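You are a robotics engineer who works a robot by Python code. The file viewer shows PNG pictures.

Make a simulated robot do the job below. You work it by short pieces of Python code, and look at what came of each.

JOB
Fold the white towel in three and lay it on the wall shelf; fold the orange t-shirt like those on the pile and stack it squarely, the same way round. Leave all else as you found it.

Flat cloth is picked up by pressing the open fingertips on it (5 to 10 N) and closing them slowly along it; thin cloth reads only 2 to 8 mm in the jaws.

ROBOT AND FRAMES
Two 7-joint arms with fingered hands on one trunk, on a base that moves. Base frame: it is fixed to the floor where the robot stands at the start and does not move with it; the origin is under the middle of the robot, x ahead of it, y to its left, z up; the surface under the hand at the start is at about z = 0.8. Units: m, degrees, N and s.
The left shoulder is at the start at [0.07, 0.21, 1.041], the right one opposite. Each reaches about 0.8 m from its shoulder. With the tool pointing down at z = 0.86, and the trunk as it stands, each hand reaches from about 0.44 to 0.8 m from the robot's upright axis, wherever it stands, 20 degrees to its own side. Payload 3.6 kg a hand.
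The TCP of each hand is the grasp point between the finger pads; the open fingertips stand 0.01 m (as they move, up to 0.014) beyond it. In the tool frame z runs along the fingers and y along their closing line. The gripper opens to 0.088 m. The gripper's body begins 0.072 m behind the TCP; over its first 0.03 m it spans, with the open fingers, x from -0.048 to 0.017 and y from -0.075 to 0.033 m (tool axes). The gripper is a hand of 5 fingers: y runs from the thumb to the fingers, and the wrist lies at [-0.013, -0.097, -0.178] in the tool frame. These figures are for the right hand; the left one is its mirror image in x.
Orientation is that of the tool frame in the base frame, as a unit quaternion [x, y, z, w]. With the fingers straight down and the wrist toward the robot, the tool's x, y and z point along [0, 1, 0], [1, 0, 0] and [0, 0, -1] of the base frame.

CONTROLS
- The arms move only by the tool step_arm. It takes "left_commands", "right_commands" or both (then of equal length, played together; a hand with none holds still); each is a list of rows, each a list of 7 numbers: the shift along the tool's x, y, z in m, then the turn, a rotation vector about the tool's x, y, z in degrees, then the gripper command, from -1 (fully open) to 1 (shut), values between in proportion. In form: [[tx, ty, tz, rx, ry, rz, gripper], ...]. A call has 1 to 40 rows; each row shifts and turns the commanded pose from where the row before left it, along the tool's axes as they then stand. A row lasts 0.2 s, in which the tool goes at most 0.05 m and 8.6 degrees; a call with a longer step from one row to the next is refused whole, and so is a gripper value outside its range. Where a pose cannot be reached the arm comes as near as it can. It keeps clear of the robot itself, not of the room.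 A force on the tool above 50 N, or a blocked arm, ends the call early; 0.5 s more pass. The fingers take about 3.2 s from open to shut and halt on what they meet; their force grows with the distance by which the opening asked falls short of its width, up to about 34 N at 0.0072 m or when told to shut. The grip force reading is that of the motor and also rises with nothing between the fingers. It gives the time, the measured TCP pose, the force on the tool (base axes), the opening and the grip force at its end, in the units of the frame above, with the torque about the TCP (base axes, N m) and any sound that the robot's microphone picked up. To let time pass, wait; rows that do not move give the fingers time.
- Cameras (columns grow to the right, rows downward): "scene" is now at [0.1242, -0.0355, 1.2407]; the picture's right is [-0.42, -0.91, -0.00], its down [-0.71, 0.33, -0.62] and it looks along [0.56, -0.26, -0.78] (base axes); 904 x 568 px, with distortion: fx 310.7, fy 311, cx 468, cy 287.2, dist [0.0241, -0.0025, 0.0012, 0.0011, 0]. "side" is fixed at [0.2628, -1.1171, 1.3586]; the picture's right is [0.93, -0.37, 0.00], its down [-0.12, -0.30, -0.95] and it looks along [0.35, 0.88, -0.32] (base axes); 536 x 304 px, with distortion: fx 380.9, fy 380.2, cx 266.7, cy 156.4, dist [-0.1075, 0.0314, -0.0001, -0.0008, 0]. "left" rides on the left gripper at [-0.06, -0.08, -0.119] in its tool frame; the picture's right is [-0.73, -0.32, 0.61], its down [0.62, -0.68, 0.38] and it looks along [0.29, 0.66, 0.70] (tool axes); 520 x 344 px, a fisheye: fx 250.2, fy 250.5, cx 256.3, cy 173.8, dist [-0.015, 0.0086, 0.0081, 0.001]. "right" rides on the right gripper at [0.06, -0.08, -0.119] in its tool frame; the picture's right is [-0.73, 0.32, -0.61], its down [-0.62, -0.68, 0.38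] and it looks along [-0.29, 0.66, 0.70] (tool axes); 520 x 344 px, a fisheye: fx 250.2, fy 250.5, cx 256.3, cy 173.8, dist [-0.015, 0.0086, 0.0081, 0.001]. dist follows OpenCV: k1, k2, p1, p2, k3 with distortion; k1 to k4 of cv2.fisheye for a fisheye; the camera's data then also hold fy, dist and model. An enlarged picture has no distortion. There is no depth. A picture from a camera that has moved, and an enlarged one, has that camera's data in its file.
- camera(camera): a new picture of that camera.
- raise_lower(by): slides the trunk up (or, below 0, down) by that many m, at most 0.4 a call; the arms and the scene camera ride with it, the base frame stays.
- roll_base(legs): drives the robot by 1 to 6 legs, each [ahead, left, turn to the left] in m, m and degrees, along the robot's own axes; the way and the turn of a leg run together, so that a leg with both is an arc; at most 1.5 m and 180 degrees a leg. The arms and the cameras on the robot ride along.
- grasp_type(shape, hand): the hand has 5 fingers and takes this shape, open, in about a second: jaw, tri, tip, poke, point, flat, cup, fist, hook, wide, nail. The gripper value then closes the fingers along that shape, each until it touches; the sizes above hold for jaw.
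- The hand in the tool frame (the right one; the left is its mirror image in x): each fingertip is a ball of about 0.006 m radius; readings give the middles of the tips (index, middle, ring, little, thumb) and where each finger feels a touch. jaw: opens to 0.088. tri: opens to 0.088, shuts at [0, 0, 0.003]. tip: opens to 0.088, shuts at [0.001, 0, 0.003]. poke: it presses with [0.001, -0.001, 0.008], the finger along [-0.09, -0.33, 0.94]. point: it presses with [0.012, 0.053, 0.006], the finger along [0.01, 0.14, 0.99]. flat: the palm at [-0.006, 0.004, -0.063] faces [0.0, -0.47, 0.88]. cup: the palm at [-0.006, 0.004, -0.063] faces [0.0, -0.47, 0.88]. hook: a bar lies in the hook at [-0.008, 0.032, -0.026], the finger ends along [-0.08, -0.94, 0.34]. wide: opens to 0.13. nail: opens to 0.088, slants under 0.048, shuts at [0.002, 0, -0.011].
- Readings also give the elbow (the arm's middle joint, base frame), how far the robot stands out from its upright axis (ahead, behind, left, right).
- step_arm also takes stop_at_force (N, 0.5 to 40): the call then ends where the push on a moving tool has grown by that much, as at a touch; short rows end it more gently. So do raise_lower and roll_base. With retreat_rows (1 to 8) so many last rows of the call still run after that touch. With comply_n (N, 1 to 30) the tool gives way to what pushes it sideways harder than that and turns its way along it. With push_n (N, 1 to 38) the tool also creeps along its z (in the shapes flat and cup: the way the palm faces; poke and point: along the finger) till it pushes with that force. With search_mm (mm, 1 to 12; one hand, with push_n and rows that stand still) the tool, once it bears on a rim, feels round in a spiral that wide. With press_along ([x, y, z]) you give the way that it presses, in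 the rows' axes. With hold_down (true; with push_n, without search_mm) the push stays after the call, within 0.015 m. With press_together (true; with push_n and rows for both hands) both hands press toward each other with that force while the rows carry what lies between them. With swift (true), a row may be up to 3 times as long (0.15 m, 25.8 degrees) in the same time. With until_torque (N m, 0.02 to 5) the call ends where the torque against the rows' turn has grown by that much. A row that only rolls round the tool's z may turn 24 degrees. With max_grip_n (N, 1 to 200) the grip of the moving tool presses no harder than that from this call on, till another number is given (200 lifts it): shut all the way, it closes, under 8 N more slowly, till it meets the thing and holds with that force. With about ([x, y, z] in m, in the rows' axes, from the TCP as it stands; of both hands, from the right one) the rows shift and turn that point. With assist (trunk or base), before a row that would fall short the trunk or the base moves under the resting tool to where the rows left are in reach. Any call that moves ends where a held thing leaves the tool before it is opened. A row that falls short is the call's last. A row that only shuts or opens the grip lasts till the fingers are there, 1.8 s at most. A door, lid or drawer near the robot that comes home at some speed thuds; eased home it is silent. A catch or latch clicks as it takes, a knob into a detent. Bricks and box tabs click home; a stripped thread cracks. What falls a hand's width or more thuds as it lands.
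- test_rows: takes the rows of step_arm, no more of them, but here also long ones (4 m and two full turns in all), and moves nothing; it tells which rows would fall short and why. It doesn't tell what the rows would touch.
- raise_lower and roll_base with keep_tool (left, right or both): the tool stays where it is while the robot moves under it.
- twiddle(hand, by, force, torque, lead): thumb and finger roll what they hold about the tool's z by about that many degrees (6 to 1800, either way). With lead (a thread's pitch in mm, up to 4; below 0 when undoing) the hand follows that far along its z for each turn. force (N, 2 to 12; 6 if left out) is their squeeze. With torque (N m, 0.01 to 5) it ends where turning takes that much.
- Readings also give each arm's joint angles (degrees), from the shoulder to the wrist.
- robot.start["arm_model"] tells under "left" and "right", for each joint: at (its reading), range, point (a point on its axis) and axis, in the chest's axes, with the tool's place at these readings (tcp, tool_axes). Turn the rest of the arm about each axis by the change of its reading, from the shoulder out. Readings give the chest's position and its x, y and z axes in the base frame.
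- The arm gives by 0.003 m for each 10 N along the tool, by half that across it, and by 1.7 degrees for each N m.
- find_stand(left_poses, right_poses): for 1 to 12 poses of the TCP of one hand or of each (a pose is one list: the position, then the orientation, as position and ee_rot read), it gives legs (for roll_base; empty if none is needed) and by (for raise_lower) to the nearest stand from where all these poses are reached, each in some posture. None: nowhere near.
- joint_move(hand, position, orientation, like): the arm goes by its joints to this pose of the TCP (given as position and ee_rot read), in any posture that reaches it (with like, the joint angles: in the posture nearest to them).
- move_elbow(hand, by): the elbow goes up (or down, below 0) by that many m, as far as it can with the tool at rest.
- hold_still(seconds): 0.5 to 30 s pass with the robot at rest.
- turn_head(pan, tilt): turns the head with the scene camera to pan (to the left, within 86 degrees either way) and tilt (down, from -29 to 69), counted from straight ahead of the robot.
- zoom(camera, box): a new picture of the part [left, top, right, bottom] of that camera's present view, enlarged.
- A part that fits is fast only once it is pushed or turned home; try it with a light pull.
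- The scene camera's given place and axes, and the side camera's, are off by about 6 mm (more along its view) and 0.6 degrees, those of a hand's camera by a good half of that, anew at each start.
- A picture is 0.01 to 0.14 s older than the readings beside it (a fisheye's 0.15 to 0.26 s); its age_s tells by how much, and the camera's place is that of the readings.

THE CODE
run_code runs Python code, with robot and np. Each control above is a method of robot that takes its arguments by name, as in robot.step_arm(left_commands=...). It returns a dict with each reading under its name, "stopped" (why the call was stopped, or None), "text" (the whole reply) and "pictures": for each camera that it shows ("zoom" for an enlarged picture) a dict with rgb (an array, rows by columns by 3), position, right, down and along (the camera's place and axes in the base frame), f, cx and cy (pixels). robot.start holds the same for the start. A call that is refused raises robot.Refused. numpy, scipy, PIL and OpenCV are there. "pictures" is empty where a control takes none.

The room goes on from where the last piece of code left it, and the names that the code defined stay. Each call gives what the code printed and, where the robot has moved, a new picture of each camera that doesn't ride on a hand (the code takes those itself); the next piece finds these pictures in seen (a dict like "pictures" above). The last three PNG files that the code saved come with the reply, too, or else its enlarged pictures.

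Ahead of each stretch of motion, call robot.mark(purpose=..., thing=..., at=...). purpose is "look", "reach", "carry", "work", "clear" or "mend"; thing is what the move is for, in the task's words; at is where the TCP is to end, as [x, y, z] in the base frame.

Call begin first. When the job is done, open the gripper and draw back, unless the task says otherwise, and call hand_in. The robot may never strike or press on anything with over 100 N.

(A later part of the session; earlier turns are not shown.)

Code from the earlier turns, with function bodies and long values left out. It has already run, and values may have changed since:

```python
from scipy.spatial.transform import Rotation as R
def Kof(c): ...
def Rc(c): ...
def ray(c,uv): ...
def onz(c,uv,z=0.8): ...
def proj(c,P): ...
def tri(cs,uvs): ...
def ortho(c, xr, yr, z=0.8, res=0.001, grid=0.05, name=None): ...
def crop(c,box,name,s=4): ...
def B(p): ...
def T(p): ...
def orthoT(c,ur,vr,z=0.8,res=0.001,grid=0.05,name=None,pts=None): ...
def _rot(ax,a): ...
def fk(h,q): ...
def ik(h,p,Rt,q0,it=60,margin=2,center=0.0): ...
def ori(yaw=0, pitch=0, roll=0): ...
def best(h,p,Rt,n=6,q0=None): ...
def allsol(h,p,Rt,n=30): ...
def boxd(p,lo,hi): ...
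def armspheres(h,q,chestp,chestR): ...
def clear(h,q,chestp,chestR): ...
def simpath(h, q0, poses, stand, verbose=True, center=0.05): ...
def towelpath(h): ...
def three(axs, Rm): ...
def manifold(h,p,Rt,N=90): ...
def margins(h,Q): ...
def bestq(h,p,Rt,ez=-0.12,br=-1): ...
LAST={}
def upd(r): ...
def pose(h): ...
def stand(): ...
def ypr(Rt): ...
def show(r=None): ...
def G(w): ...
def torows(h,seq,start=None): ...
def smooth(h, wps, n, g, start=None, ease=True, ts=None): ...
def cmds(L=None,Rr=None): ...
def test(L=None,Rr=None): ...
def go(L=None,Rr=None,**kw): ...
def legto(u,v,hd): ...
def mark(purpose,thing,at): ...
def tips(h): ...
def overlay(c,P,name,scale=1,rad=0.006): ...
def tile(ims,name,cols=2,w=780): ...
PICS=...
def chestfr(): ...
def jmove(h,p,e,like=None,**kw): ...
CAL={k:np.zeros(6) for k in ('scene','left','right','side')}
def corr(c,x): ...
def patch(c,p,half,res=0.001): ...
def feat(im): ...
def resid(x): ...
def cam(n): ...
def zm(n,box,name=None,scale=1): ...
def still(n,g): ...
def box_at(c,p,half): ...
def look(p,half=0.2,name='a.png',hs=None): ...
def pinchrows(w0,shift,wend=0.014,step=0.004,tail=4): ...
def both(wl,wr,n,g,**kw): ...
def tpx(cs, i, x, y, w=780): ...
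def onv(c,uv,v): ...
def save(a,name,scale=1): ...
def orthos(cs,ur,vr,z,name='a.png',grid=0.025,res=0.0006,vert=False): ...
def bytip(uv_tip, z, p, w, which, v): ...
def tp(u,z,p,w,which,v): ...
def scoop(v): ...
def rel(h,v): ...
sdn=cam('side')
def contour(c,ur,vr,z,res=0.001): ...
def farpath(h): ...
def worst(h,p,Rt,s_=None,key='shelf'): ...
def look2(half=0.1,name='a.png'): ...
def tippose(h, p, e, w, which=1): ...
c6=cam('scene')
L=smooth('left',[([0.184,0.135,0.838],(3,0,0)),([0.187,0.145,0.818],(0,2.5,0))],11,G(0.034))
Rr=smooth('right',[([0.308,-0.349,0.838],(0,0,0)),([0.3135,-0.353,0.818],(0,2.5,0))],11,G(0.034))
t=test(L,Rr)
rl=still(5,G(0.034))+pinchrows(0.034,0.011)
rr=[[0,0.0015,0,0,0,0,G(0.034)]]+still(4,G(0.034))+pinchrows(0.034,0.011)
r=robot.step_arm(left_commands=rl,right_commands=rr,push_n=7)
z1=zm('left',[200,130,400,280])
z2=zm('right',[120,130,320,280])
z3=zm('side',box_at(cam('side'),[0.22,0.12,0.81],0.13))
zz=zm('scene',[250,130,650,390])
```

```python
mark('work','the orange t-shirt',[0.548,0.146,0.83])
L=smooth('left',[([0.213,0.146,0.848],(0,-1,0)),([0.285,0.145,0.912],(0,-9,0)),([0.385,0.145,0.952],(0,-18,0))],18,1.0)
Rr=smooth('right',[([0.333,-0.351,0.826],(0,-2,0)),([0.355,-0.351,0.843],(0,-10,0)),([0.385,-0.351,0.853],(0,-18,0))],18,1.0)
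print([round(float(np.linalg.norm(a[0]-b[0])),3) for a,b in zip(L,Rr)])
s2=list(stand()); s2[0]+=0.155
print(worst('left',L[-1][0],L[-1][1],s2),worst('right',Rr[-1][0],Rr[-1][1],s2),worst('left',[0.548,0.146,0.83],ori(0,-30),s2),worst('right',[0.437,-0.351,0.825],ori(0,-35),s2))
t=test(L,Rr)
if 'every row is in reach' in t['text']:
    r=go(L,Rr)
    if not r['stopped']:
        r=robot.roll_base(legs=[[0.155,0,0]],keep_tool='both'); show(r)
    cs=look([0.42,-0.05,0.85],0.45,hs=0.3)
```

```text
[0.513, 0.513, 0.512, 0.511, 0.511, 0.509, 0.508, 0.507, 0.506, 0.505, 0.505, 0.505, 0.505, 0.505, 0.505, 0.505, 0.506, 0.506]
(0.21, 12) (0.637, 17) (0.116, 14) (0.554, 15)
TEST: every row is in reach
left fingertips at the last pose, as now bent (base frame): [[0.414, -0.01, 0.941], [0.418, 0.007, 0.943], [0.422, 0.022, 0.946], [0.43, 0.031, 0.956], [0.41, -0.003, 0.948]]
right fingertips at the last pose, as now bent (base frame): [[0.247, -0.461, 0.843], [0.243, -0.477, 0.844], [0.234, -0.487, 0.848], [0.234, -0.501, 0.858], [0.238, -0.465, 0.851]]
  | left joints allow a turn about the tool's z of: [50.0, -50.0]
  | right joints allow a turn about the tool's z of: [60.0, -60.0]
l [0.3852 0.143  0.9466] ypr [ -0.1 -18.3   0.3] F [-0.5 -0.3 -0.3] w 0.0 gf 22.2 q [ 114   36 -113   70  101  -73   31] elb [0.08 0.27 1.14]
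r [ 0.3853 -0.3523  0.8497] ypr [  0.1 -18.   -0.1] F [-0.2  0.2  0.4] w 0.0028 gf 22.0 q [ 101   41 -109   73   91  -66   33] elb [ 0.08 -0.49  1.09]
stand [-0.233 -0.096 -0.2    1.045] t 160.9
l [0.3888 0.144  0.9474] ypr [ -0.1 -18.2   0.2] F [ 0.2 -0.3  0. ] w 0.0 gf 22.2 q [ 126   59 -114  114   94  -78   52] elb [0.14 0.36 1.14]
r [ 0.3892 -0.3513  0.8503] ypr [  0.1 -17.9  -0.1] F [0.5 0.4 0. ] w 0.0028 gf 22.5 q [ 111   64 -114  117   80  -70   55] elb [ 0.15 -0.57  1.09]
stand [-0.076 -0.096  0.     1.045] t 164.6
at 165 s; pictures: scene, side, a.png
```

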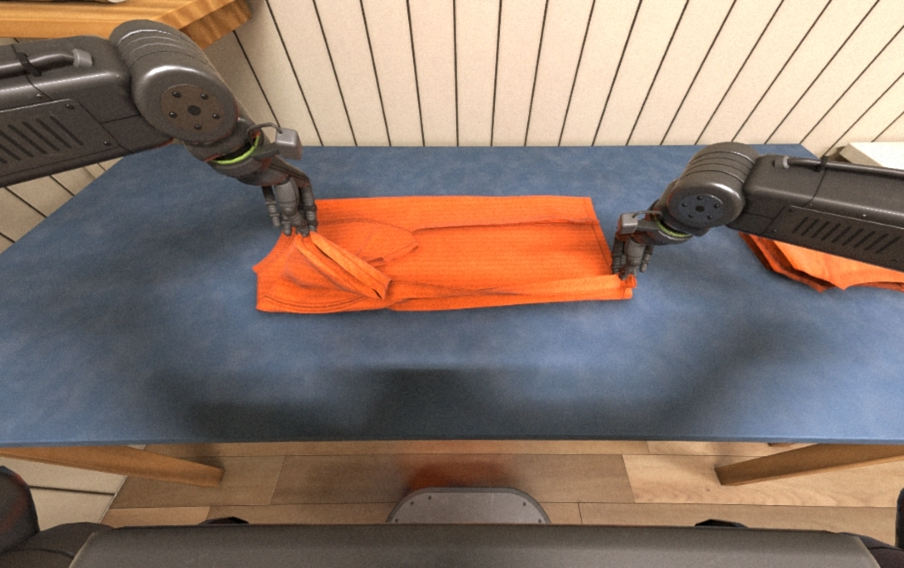

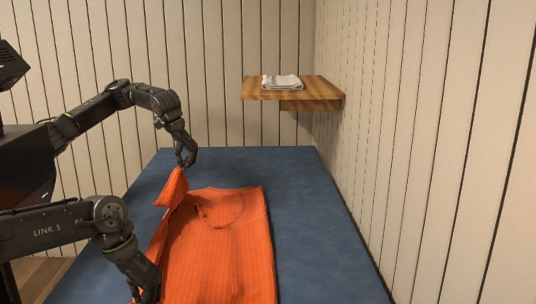

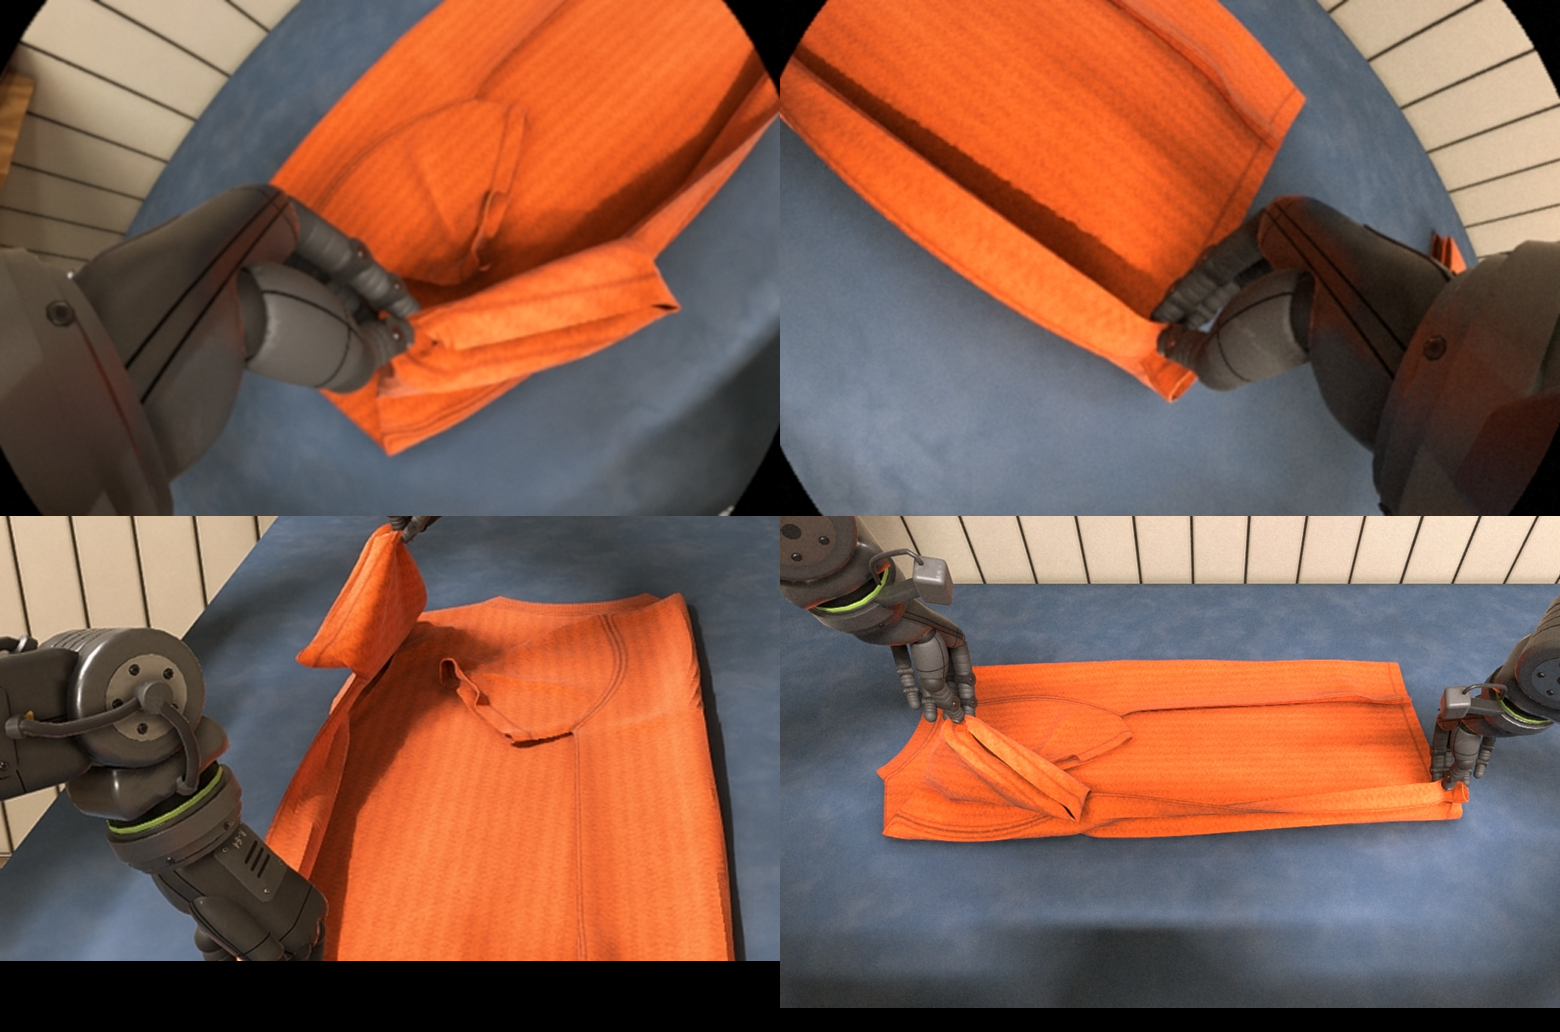

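```python
L=smooth('left',[([0.452,0.146,0.926],(0,-24,0)),([0.510,0.147,0.884],(0,-29,0)),([0.544,0.147,0.836],(0,-31,0))],17,1.0)
Rr=smooth('right',[([0.416,-0.352,0.844],(0,-28,0)),([0.437,-0.352,0.826],(0,-36,0))],17,1.0)
t=test(L,Rr)
if 'every row is in reach' in t['text']:
    r=go(L,Rr)
    cs=look([0.50,-0.05,0.82],0.45,hs=0.25)
    orthos([cs[3]],(0.33,0.72),(-0.42,0.36),0.808,'b.png',grid=0.05,res=0.0006)
```

```text
TEST: every row is in reach
left fingertips at the last pose, as now bent (base frame): [[0.564, -0.059, 0.827], [0.566, -0.043, 0.831], [0.569, -0.028, 0.836], [0.58, -0.021, 0.845], [0.562, -0.052, 0.835]]
right fingertips at the last pose, as now bent (base frame): [[0.293, -0.481, 0.817], [0.29, -0.492, 0.817], [0.282, -0.504, 0.824], [0.284, -0.519, 0.831], [0.286, -0.485, 0.826]]
  | left joints allow a turn about the tool's z of: [30.0, -40.0]
  | right joints allow a turn about the tool's z of: [50.0, -60.0]
l [0.545  0.1466 0.8356] ypr [ -0.1 -30.9   0.2] F [-0.4 -0.1  0.2] w 0.0 gf 21.9 q [ 101   28 -118   54  109  -73   21] elb [0.27 0.24 1.09]
r [ 0.4375 -0.3523  0.8255] ypr [ -0.2 -36.   -0.2] F [ 0.2 -0.   1.3] w 0.0028 gf 22.0 q [ 108   46 -120   88  103  -73   37] elb [ 0.22 -0.51  1.1 ]
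stand [-0.075 -0.097  0.     1.044] t 169.3
at 169 s; pictures: scene, side, a.png, b.png
```

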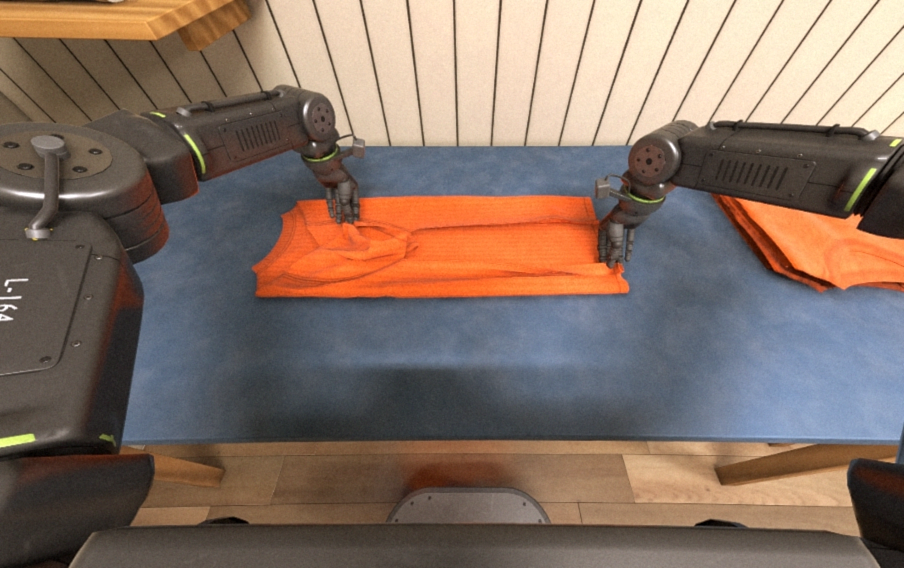

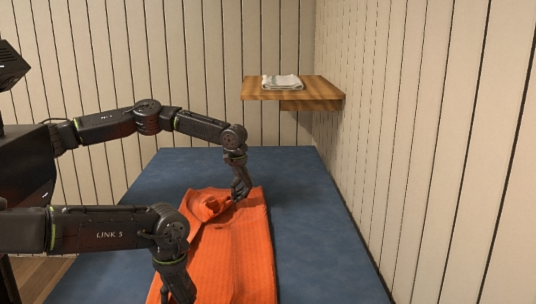

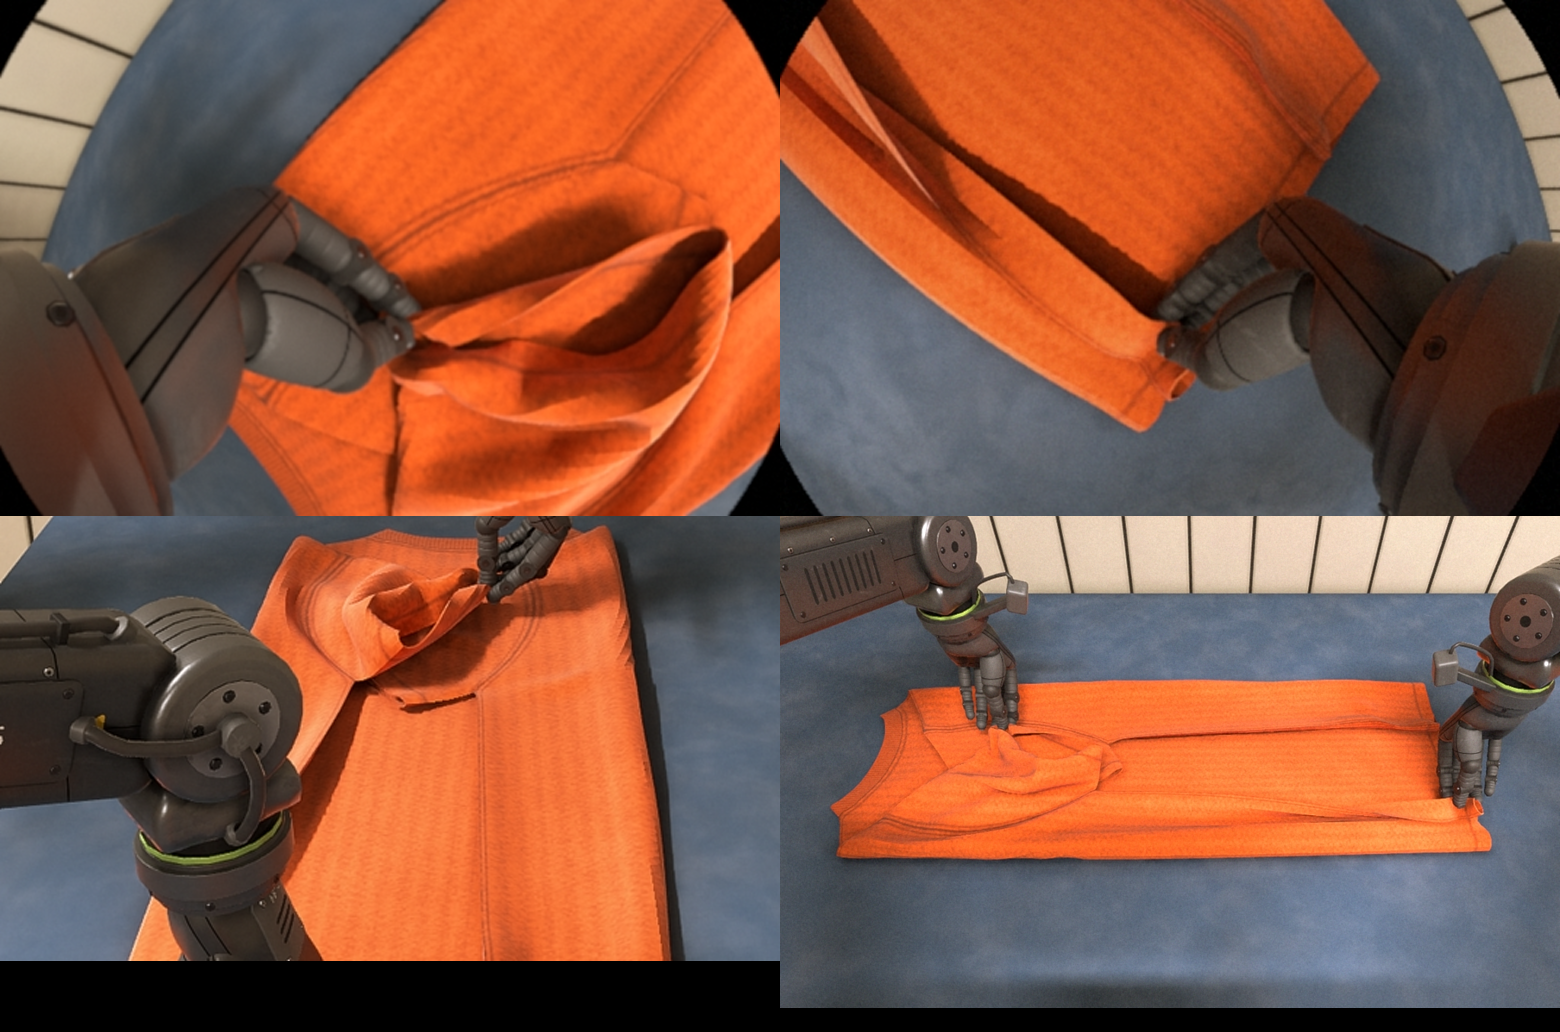

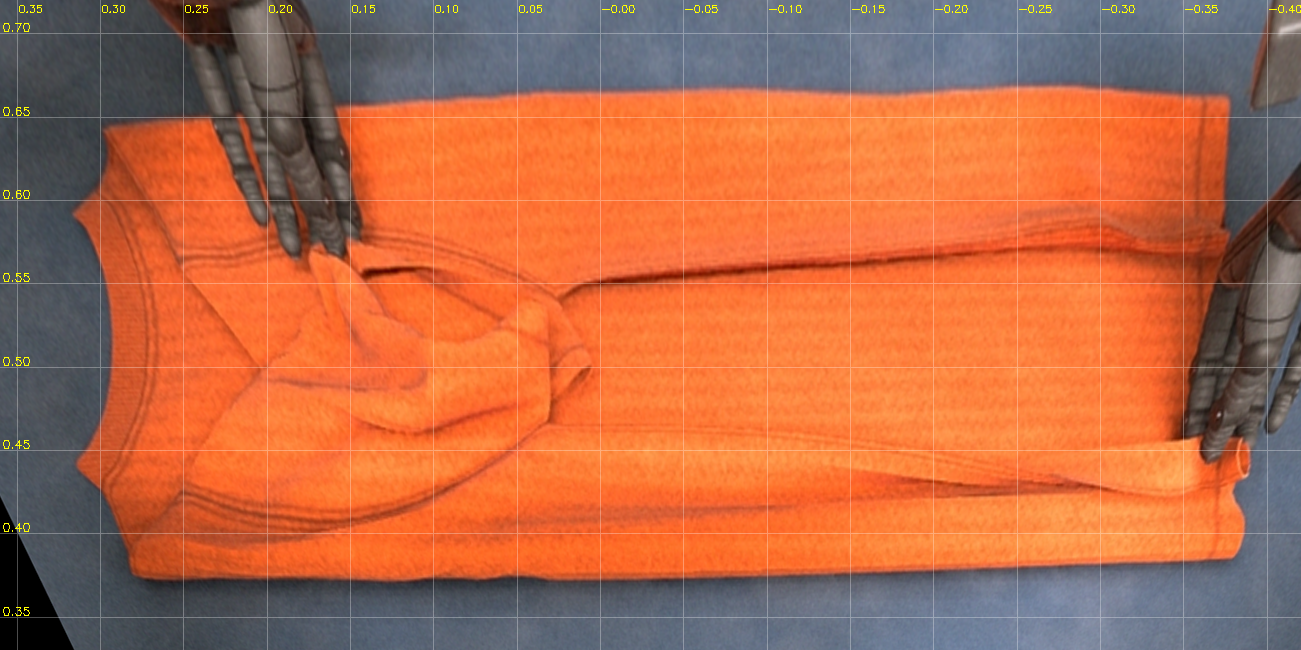

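```python
L=smooth('left',[([0.567,0.148,0.835],(0,-25,0))],5,1.0,ease=False)
Rr=smooth('right',[([0.450,-0.351,0.826],(0,-34,0))],5,1.0,ease=False)
tab=[(0.001,0.001,-22,-30,0.013),(0.003,0.002,-18,-25,0.018),(0.005,0.003,-13,-19,0.024),(0.008,0.003,-9,-13,0.030),(0.012,0.003,-5,-8,0.036),(0.017,0.004,-2,-4,0.042),(0.023,0.006,0,-1,0.048),(0.030,0.010,0,0,0.054),(0.036,0.018,0,0,0.06),(0.040,0.030,0,0,0.06),(0.041,0.042,0,0,0.06)]
L+=[bytip(0.566+du,0.835+dz,pl,w,-1,0.148) for du,dz,pl,pr,w in tab]
Rr+=[bytip(0.450+du,0.826+dz,pr,w,-1,-0.351) for du,dz,pl,pr,w in tab]
mark('work','the orange t-shirt',L[-1][0])
t=test(L,Rr)
if 'every row is in reach' in t['text']:
    r=go(L,Rr)
    cs=look([0.52,-0.05,0.82],0.45,hs=0.25)
    orthos([cs[3]],(0.33,0.72),(-0.42,0.36),0.808,'b.png',grid=0.05,res=0.0006)
```

```text
TEST: every row is in reach
left fingertips at the last pose, as now bent (base frame): [[0.66, -0.093, 0.874], [0.661, -0.076, 0.876], [0.662, -0.06, 0.879], [0.667, -0.051, 0.89], [0.655, -0.085, 0.879]]
right fingertips at the last pose, as now bent (base frame): [[0.381, -0.512, 0.866], [0.378, -0.524, 0.866], [0.367, -0.534, 0.87], [0.364, -0.547, 0.88], [0.371, -0.515, 0.87]]
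  | left joints allow a turn about the tool's z of: [40.0, -60.0]
  | right joints allow a turn about the tool's z of: [80.0, -90.0]
l [0.6425 0.1487 0.8786] ypr [ 0.1 -0.1 -0.2] F [-0.1  0.3 -0.4] w 0.0596 gf 0.0 q [ 104   30 -118   57   94  -46   31] elb [0.26 0.24 1.1 ]
r [ 0.527  -0.3511  0.8701] ypr [-0.1  0.1  0.3] F [ 0.4  0.  -0.8] w 0.0622 gf 0.2 q [ 113   51 -121   98   72  -50   56] elb [ 0.19 -0.53  1.12]
stand [-0.075 -0.097  0.     1.044] t 173.2
at 173 s; pictures: scene, side, a.png, b.png
```

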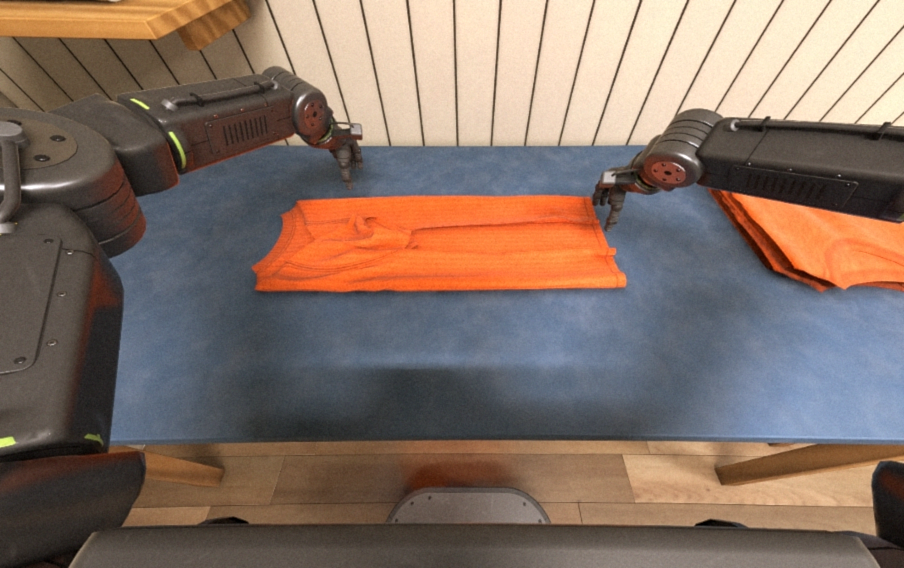

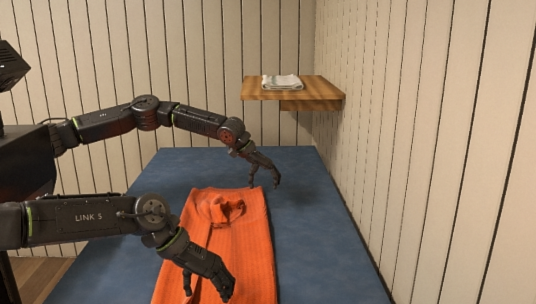

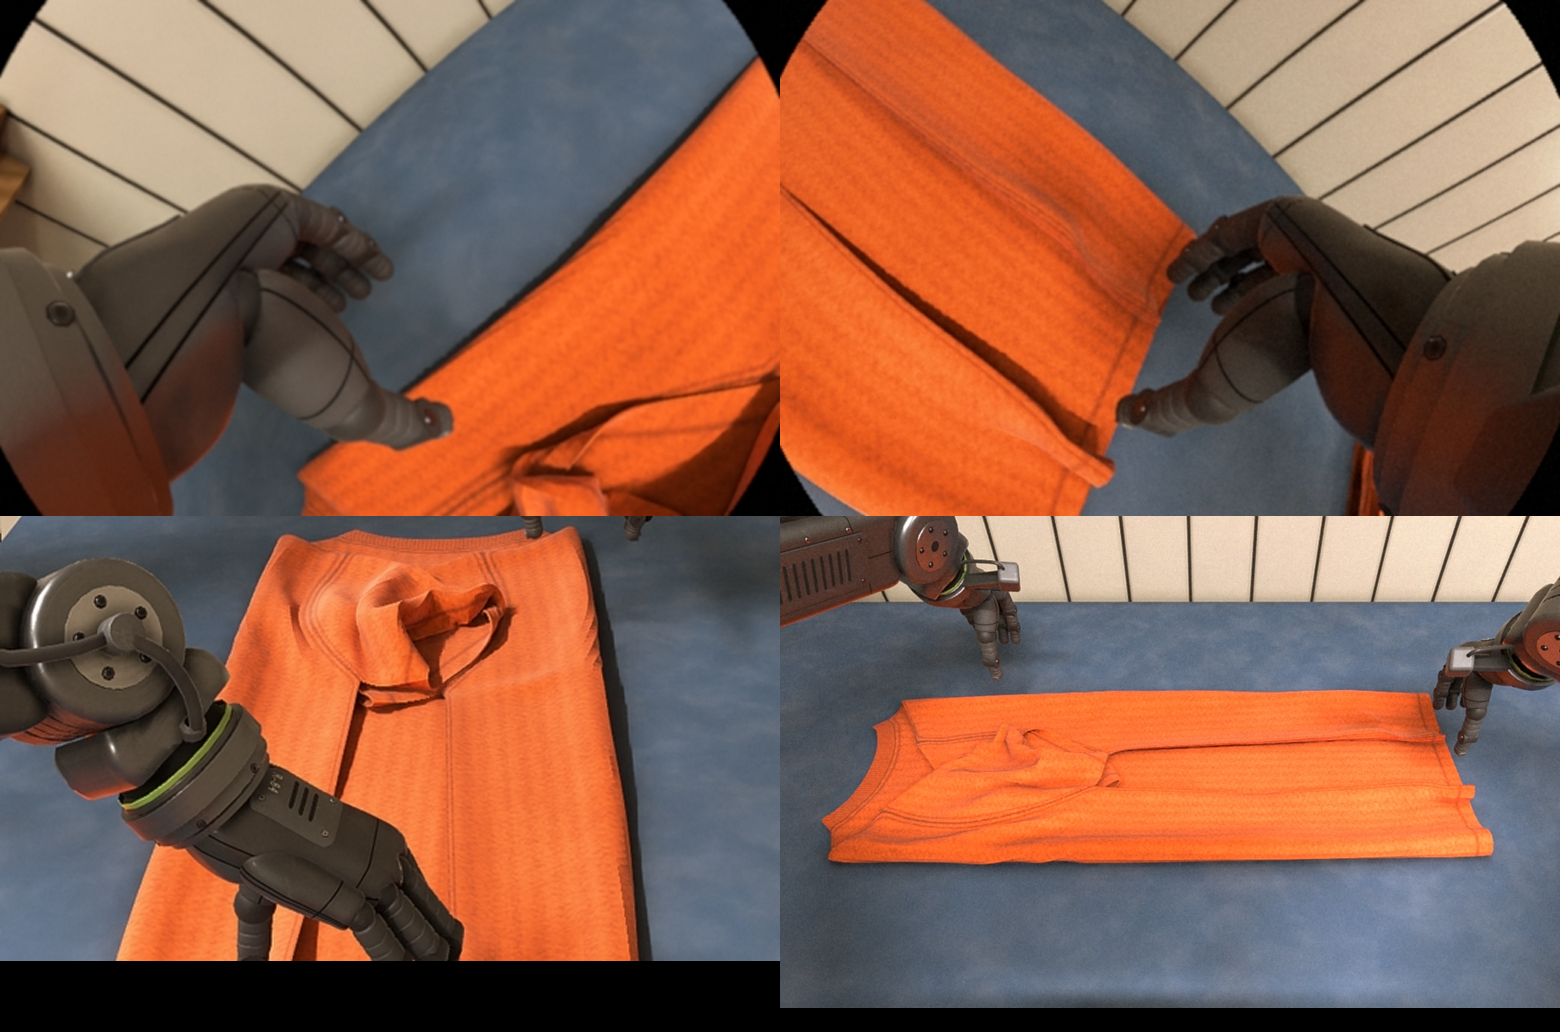

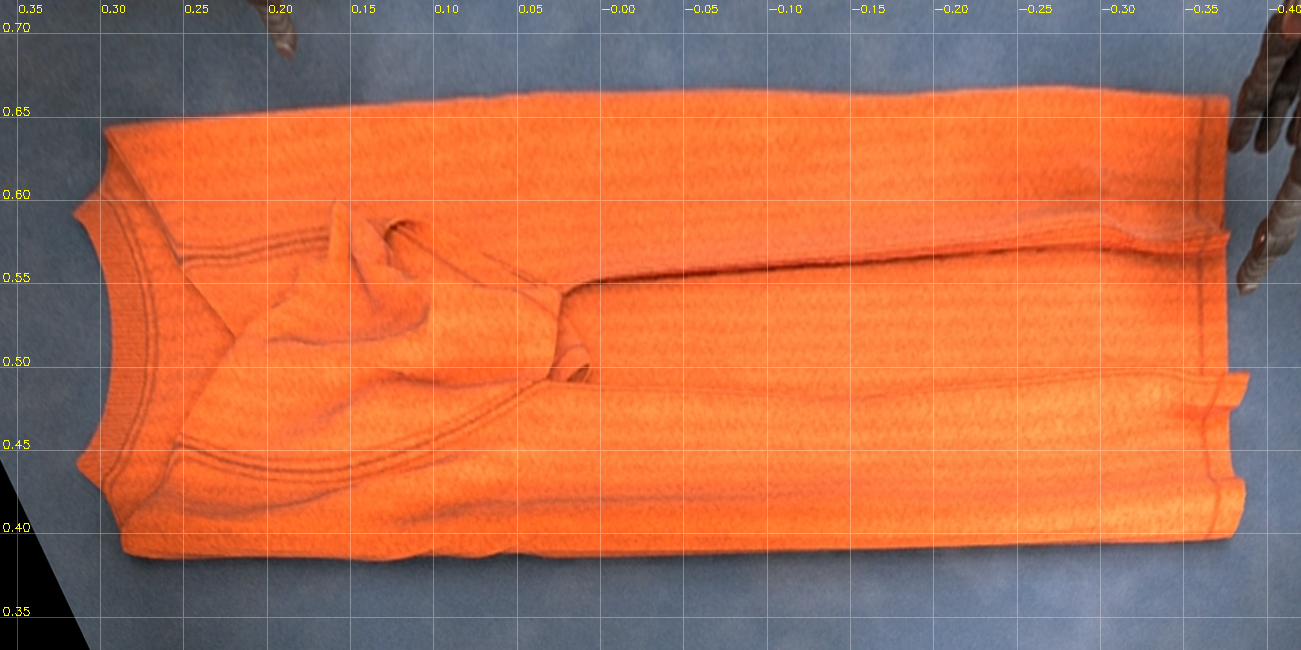

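```python
zD=zm('side',box_at(cam('side'),[0.51,0.12,0.82],0.14),'a.png',2)
zE=zm('scene',box_at(cam('scene'),[0.51,0.13,0.82],0.17),'b.png',1.2)
```

```text
at 173 s; pictures: a.png, b.png
```

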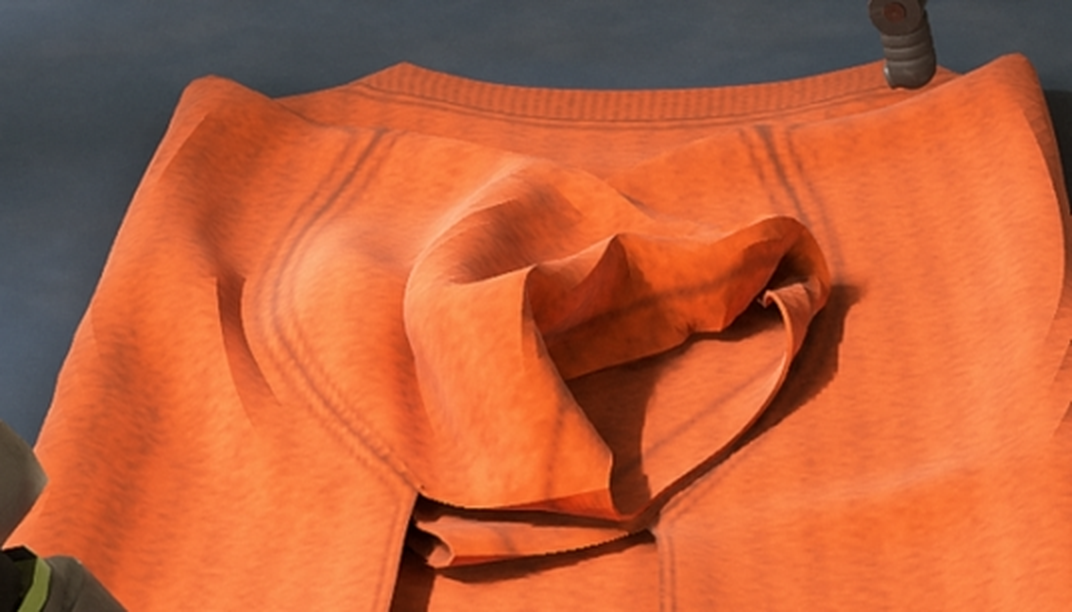

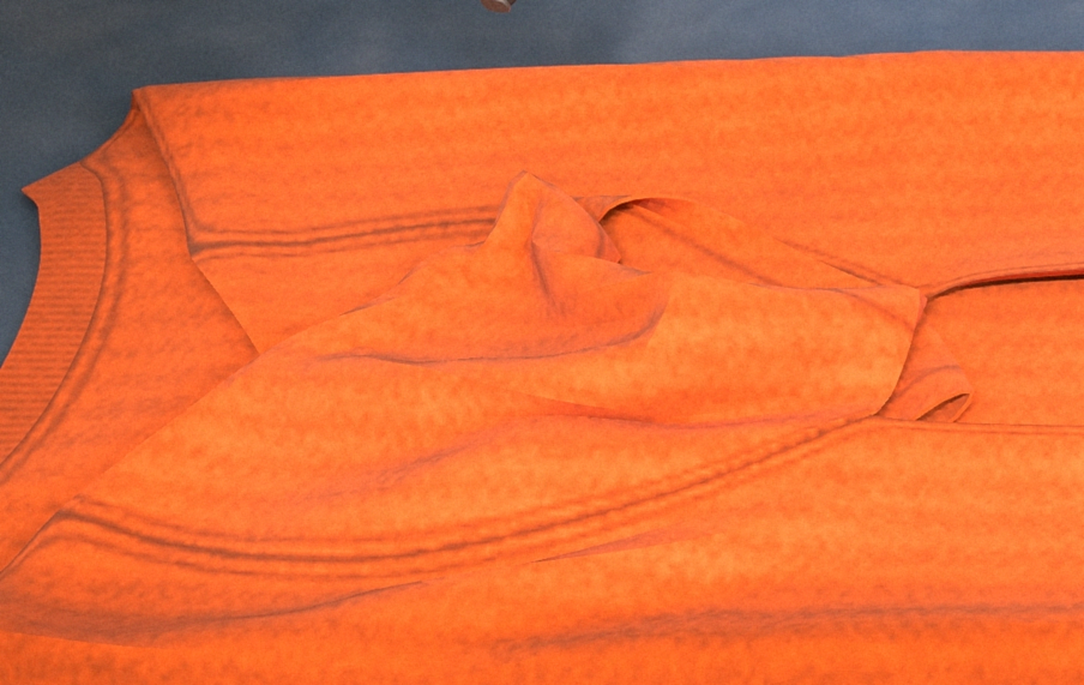

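```python
print('legs',T(onz(c6,[(697,420),(699,433),(712,433),(243,420),(243,434),(738,390),(745,394)],0)))
for zz_ in (0.15,0.25): print('base',T(onz(c6,[(389,522),(402,498),(425,488),(510,488),(535,498),(549,522)],zz_))-[-0.235,-0.096,0])
def marg(h,p,e,s_,ez=-0.10):
    cp=np.array([s_[0],s_[1],s_[3]]); cR=R.from_euler('z',s_[2],degrees=True).as_matrix()
    Q,E=manifold(h,cR.T@(np.array(p)-cp),cR.T@ori(*e),N=60)
    if not len(Q): return -9
    ok=(Q[:,5]<5)&(E[:,2]>ez)&(Q[:,1]<88)&(Q[:,2]<-40)
    if not ok.any(): return -9
    return float(np.minimum(margins(h,Q[ok]),Q[ok][:,3]-22).max())
al=12
def pair(dv,z,pitch,s3):
    s_=(s3[0],-dv,s3[1],s3[2])
    return min(marg('left',[0.425,0,z],(90-al,pitch,0),s_),marg('right',[0.612,0,z],(90+al,pitch,0),s_))
dvs=np.arange(0.15,0.66,0.05)
print('                       ',' '.join('%4.2f'%d for d in dvs))
for ub,psi in ((0.10,40),(0.10,55),(0.10,70),(0.0,40),(0.0,55)):
    for z,pitch in ((0.815,-12),(0.97,0),(0.82,12),(0.82,25)):
        print('u %.2f psi %d z %.2f p %3d'%(ub,psi,z,pitch),' '.join('%4.0f'%pair(d,z,pitch,(ub,psi,1.08)) for d in dvs))
```

```text
legs [[ 0.2286 -0.966   0.    ]
 [ 0.1831 -0.9526  0.    ]
 [ 0.184  -0.9999  0.    ]
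 [ 0.2212  0.7585  0.    ]
 [ 0.1723  0.7364  0.    ]
 [ 0.3456 -1.179   0.    ]
 [ 0.33   -1.1977  0.    ]]
base [[ 0.1448  0.2211  0.15  ]
 [ 0.1998  0.1921  0.15  ]
 [ 0.224   0.1268  0.15  ]
 [ 0.2251 -0.1267  0.15  ]
 [ 0.2014 -0.1979  0.15  ]
 [ 0.1468 -0.2297  0.15  ]]
base [[ 0.1432  0.2011  0.25  ]
 [ 0.1931  0.1747  0.25  ]
 [ 0.2152  0.1153  0.25  ]
 [ 0.2162 -0.1153  0.25  ]
 [ 0.1947 -0.1801  0.25  ]
 [ 0.145  -0.2091  0.25  ]]
                        0.15 0.20 0.25 0.30 0.35 0.40 0.45 0.50 0.55 0.60 0.65
u 0.10 psi 40 z 0.81 p -12    8   13   17   15   15   14   -9   -9   -9   -9   -9
u 0.10 psi 40 z 0.97 p   0    4   10   13   15   12   10   -9   -9   -9   -9   -9
u 0.10 psi 40 z 0.82 p  12   -9   -9    2    6    6    6    6   -9   -9   -9   -9
u 0.10 psi 40 z 0.82 p  25   -9   -9   -9   -9    0   -9   -9   -9   -9   -9   -9
u 0.10 psi 55 z 0.81 p -12   -9    3    8   13   16   17   19   -9   -9   -9   -9
u 0.10 psi 55 z 0.97 p   0   -9    2    6   11   15   17   15   16   -9   -9   -9
u 0.10 psi 55 z 0.82 p  12   -9   -9   -9   -9    5   10   11   13   -9   -9   -9
u 0.10 psi 55 z 0.82 p  25   -9   -9   -9   -9   -9    1    5    6    7   -9   -9
u 0.10 psi 70 z 0.81 p -12   -9   -9   -9    2    6    8    9    8   -9   -9   -9
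u 0.10 psi 70 z 0.97 p   0   -9   -9   -9   -9    4    7    9    9    9   -9   -9
u 0.10 psi 70 z 0.82 p  12   -9   -9   -9   -9   -9    2    6   10   12    4   -9
u 0.10 psi 70 z 0.82 p  25   -9   -9   -9   -9   -9   -9    1    5   10   13   -9
u 0.00 psi 40 z 0.81 p -12    2    7   11   15   -9   -9   -9   -9   -9   -9   -9
u 0.00 psi 40 z 0.97 p   0   -9    2    6   11    3   -9   -9   -9   -9   -9   -9
u 0.00 psi 40 z 0.82 p  12   -9   -9   -9    3    8   -9   -9   -9   -9   -9   -9
u 0.00 psi 40 z 0.82 p  25   -9   -9   -9   -9    1   -9   -9   -9   -9   -9   -9
u 0.00 psi 55 z 0.81 p -12   -9   -9   -9    2    6    2   -9   -9   -9   -9   -9
u 0.00 psi 55 z 0.97 p   0   -9   -9   -9   -9    3    6   -9   -9   -9   -9   -9
u 0.00 psi 55 z 0.82 p  12   -9   -9   -9   -9   -9    3   -9   -9   -9   -9   -9
u 0.00 psi 55 z 0.82 p  25   -9   -9   -9   -9   -9   -9    2   -9   -9   -9   -9
at 173 s; pictures: none, as the robot has not moved
```

```python
import itertools
def ev(poses,ub,dv,psi,zc,aL,aR):
    s_=(ub,-dv,psi,zc)
    return min(min(marg('left',[0.428,v,z],(90-aL,p,0),s_),marg('right',[0.612,v,z],(90+aR,p,0),s_)) for v,z,p in poses)
sets={'grip1':[(0,0.815,-8),(-0.02,0.815,-18),(-0.11,0.97,-3)],'end1':[(0.11,0.97,5),(0,0.83,15)],'grip2':[(-0.02,0.82,8),(0.0,0.82,20)]}
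for name,ps in sets.items():
    res=[]
    for ub,dv,psi,zc,aL in itertools.product((0.115,),(0.3,0.35,0.4,0.45,0.5),(35,45,55,65),(1.04,1.12,1.2),(12,25)):
        res.append((ev(ps,ub,dv,psi,zc,aL,5),ub,dv,psi,zc,aL))
    res.sort(reverse=True); print(name)
    for aL in (12,25):
        for x in [x for x in res if x[-1]==aL][:4]: print('  ',np.round(x,2))
```

```text
grip1
   [15.34  0.12  0.45 55.    1.04 12.  ]
   [14.41  0.12  0.4  45.    1.2  12.  ]
   [14.2   0.12  0.45 55.    1.12 12.  ]
   [14.15  0.12  0.4  45.    1.12 12.  ]
   [21.03  0.12  0.45 55.    1.04 25.  ]
   [19.89  0.12  0.45 55.    1.12 25.  ]
   [17.71  0.12  0.4  45.    1.12 25.  ]
   [17.49  0.12  0.45 55.    1.2  25.  ]
end1
   [10.6   0.12  0.4  55.    1.04 12.  ]
   [ 9.4   0.12  0.35 45.    1.04 12.  ]
   [ 9.18  0.12  0.45 65.    1.04 12.  ]
   [ 7.33  0.12  0.3  35.    1.04 12.  ]
   [15.49  0.12  0.45 65.    1.04 25.  ]
   [14.78  0.12  0.45 65.    1.12 25.  ]
   [14.37  0.12  0.45 65.    1.2  25.  ]
   [13.42  0.12  0.4  55.    1.04 25.  ]
grip2
   [10.29  0.12  0.5  65.    1.2  12.  ]
   [10.22  0.12  0.5  65.    1.04 12.  ]
   [ 9.84  0.12  0.5  55.    1.04 12.  ]
   [ 9.6   0.12  0.5  65.    1.12 12.  ]
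   [17.1   0.12  0.5  65.    1.2  25.  ]
   [16.64  0.12  0.5  65.    1.04 25.  ]
   [15.85  0.12  0.5  65.    1.12 25.  ]
   [14.    0.12  0.45 65.    1.04 25.  ]
at 173 s; pictures: none, as the robot has not moved
```

```python
def onu(c,uv,u):
    d=T(ray(c,uv)); p=T(c['position']); return p+d*((u-p[0])/d[:,0])[:,None]
print('column far edge',onu(sdn,[(57,280),(44,225),(18,100)],0.103-0.087)-[0.103,-0.145,0])
S1=(0.105,-0.15,50,1.044)
def relpose(p,e,s_from,s_to):
    Rz=lambda a:R.from_euler('z',a,degrees=True).as_matrix()
    q=Rz(s_to[2]-s_from[2])@(np.array(p)-[s_from[0],s_from[1],0])+[s_to[0],s_to[1],0]
    return q,(e[0]+s_to[2]-s_from[2],e[1],e[2])
gL=([0.421,0.275,0.875],(80,-3,0)); gR=([0.6125,0.275,0.875],(97,-3,0))
for ps in ([(0.284,0.812,-3),(0.26,0.812,-9),(0.247,1.0,-3)]):
    print(ps,marg('left',[0.421,ps[0],ps[1]],(80,ps[2],0),S1),marg('right',[0.6125,ps[0],ps[1]],(97,ps[2],0),S1),worst('right',[0.6125,ps[0],ps[1]],ori(97,ps[2]),S1))
aL=relpose(*gL,S1,stand()); aR=relpose(*gR,S1,stand()); print(aL,aR)
L=smooth('left',[aL],16,G(0.061)); Rr=smooth('right',[aR],16,G(0.061))
rl=simpath('left',LAST['left_joint angles'],[(x[0],x[1]) for x in L[3::4]],stand()); rr=simpath('right',LAST['right_joint angles'],[(x[0],x[1]) for x in Rr[3::4]],stand())
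def armgap(ql,qr):
    a,ra=armspheres('left',ql,np.zeros(3),np.eye(3)); b,rb=armspheres('right',qr,np.zeros(3),np.eye(3))
    return (np.linalg.norm(a[:,None]-b[None],axis=2)-ra[:,None]-rb[None]).min()
print([round(armgap(a[3],b[3]),3) for a,b in zip(rl,rr)])
t=test(L,Rr)
```

```text
column far edge [[-0.087   0.1193  0.6463]
 [-0.087   0.1207  0.8346]
 [-0.087   0.1236  1.1935]]
(0.284, 0.812, -3) 15.334023678104614 37.00150478364202 (0.114, 37)
(0.26, 0.812, -9) 16.106405280426827 31.398443320403146 (0.111, 33)
(0.247, 1.0, -3) 14.359622861426033 23.788003541313657 (0.044, 25)
(array([ 0.4537, -0.0655,  0.875 ]), (np.float64(30.0), -3, 0)) (array([ 0.5768, -0.2122,  0.875 ]), (np.float64(47.0), -3, 0))
l [0.6061 0.1074 0.8779] err 0.000 mg 23 [ 101.   33. -107.   72.   74.  -58.   53.] elb [0.26 0.26 1.09] {}
l [0.5481 0.0416 0.8768] err 0.000 mg 11 [ 104.   31. -108.   88.   67.  -70.   79.] elb [0.27 0.25 1.1 ] {}
l [ 0.4902 -0.0241  0.8757] err 0.000 mg 8 [ 115.   19. -120.   96.   76.  -73.  103.] elb [0.27 0.19 1.15] {}
l [ 0.4537 -0.0655  0.875 ] err 0.000 mg 8 [ 120.   10. -123.   98.   84.  -73.  116.] elb [0.27 0.14 1.18] {}
r [ 0.5366 -0.3242  0.871 ] err 0.000 mg 30 [ 105.   49. -110.   93.   75.  -51.   42.] elb [ 0.21 -0.52  1.09] {}
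r [ 0.5519 -0.2816  0.8725] err 0.000 mg 28 [ 96.  44. -98.  85.  82. -53.  22.] elb [ 0.23 -0.5   1.07] {}
r [ 0.5672 -0.239   0.8741] err 0.000 mg 25 [ 91.  36. -90.  74.  91. -56.   1.] elb [ 0.26 -0.46  1.05] {}
r [ 0.5768 -0.2122  0.875 ] err 0.000 mg 22 [ 90.  30. -87.  66.  96. -59. -13.] elb [ 0.27 -0.43  1.05] {}
[np.float64(0.281), np.float64(0.176), np.float64(0.083), np.float64(0.047)]
TEST: every row is in reach
left fingertips at the last pose, as now bent (base frame): [[0.439, -0.218, 0.87], [0.437, -0.204, 0.87], [0.435, -0.19, 0.873], [0.435, -0.177, 0.884], [0.367, -0.226, 0.875]]
right fingertips at the last pose, as now bent (base frame): [[0.497, -0.378, 0.869], [0.503, -0.391, 0.869], [0.51, -0.404, 0.872], [0.517, -0.414, 0.884], [0.434, -0.416, 0.874]]
at 173 s; pictures: scene, side
```

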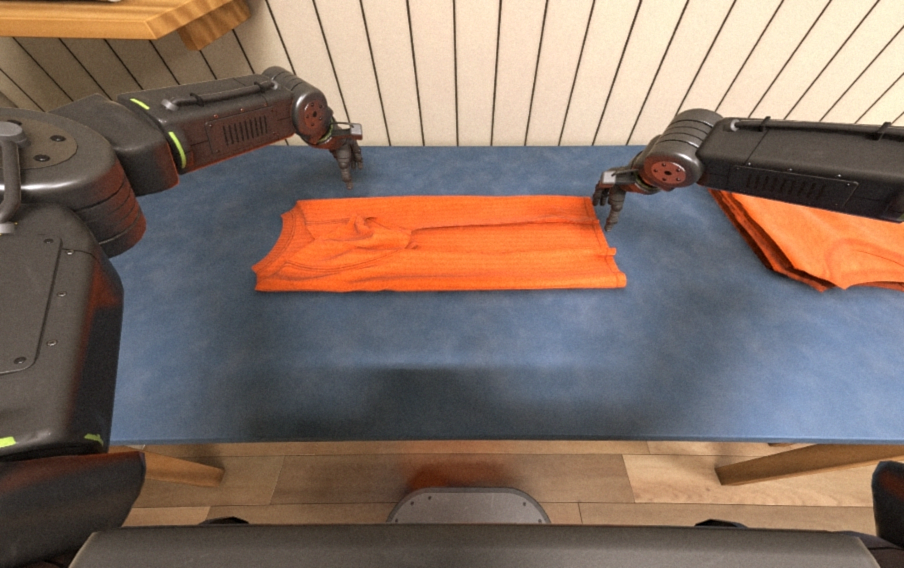

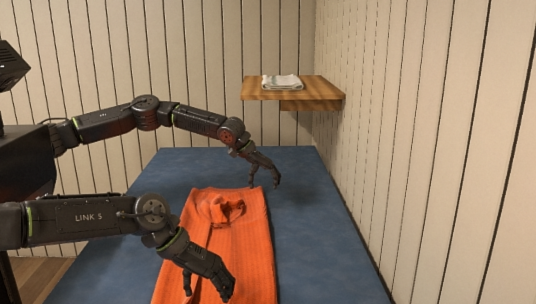

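```python
crop(PICS[10][1],(0,50,130,304),'a.png',4)
crop(sdn,(0,50,130,304),'b.png',4)
for ub in (0.06,0.075,0.09):
  for psi in (40,45,50):
    out=[]
    for dv in (0.32,0.36,0.40,0.44):
        s_=(ub,0.284-dv,psi,1.044)
        out.append(tuple(round(min(marg(h,[u,v,z],(y,p,0),s_) for v,z,p in [(0.284,0.812,-3),(0.26,0.812,-9),(0.247,1.0,-3)])) for h,u,y in (('left',0.421,78),('right',0.6125,95))))
    print(ub,psi,out)
```

```text
0.06 40 [(13, 23), (11, 24), (12, 17), (9, -9)]
0.06 45 [(12, 24), (14, 23), (13, 23), (12, 7)]
0.06 50 [(10, 22), (12, 23), (13, 22), (14, 21)]
0.075 40 [(13, 25), (12, 24), (12, 23), (10, -9)]
0.075 45 [(14, 25), (13, 24), (13, 24), (12, 16)]
0.075 50 [(11, 21), (13, 24), (14, 23), (14, 23)]
0.09 40 [(13, 26), (12, 25), (12, 25), (10, 7)]
0.09 45 [(15, 25), (13, 26), (14, 24), (11, 22)]
0.09 50 [(12, 22), (15, 25), (15, 25), (14, 24)]
at 173 s; pictures: a.png, b.png
```

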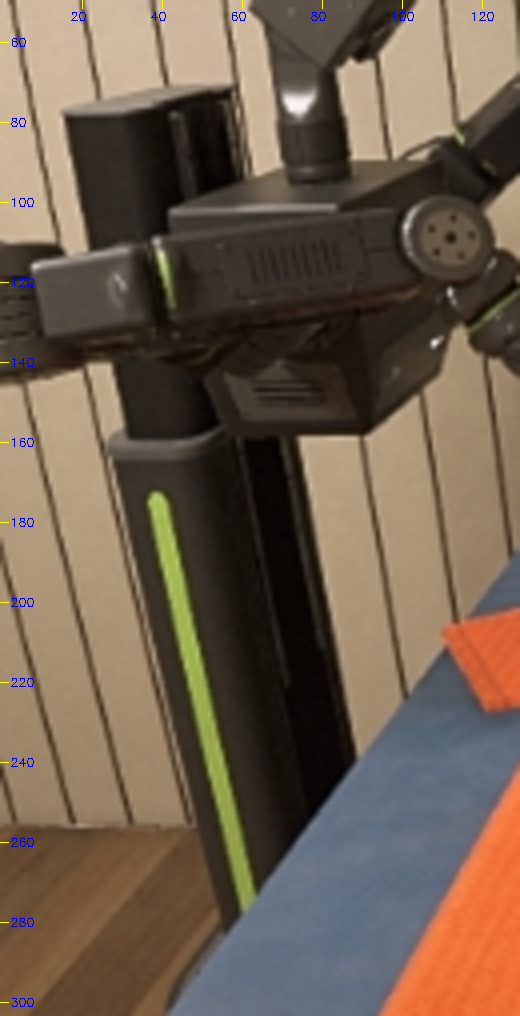

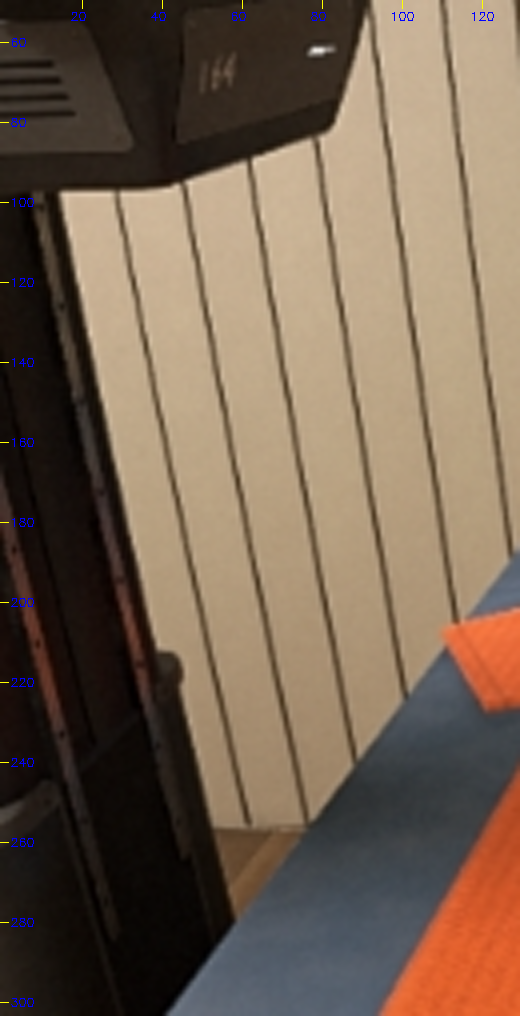

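```python
for zz_ in (0.80,0.83,0.85,0.87,0.89): print(zz_,(T(onz(sdn,[(13,246),(44,214)],zz_))-[0.103,-0.145,0]).round(3).tolist())
cS=corr(PICS[10][1],CAL['side'])
for zz_ in (0.80,0.83,0.85,0.87): print(zz_,(T(onz(cS,[(27,159),(47,160),(55,157)],zz_))-[-0.124,0.51,0]).round(3).tolist())
```

```text
0.8 [[-0.154, 0.063, 0.8], [-0.167, 0.255, 0.8]]
0.83 [[-0.117, 0.016, 0.83], [-0.129, 0.197, 0.83]]
0.85 [[-0.093, -0.016, 0.85], [-0.104, 0.159, 0.85]]
0.87 [[-0.068, -0.047, 0.87], [-0.079, 0.12, 0.87]]
0.89 [[-0.044, -0.079, 0.89], [-0.054, 0.082, 0.89]]
0.8 [[-0.318, 0.147, 0.8], [-0.212, 0.13, 0.8], [-0.195, 0.172, 0.8]]
0.83 [[-0.261, 0.06, 0.83], [-0.16, 0.044, 0.83], [-0.144, 0.083, 0.83]]
0.85 [[-0.222, 0.002, 0.85], [-0.125, -0.013, 0.85], [-0.11, 0.024, 0.85]]
0.87 [[-0.184, -0.056, 0.87], [-0.09, -0.071, 0.87], [-0.076, -0.035, 0.87]]
at 173 s; pictures: none, as the robot has not moved
```

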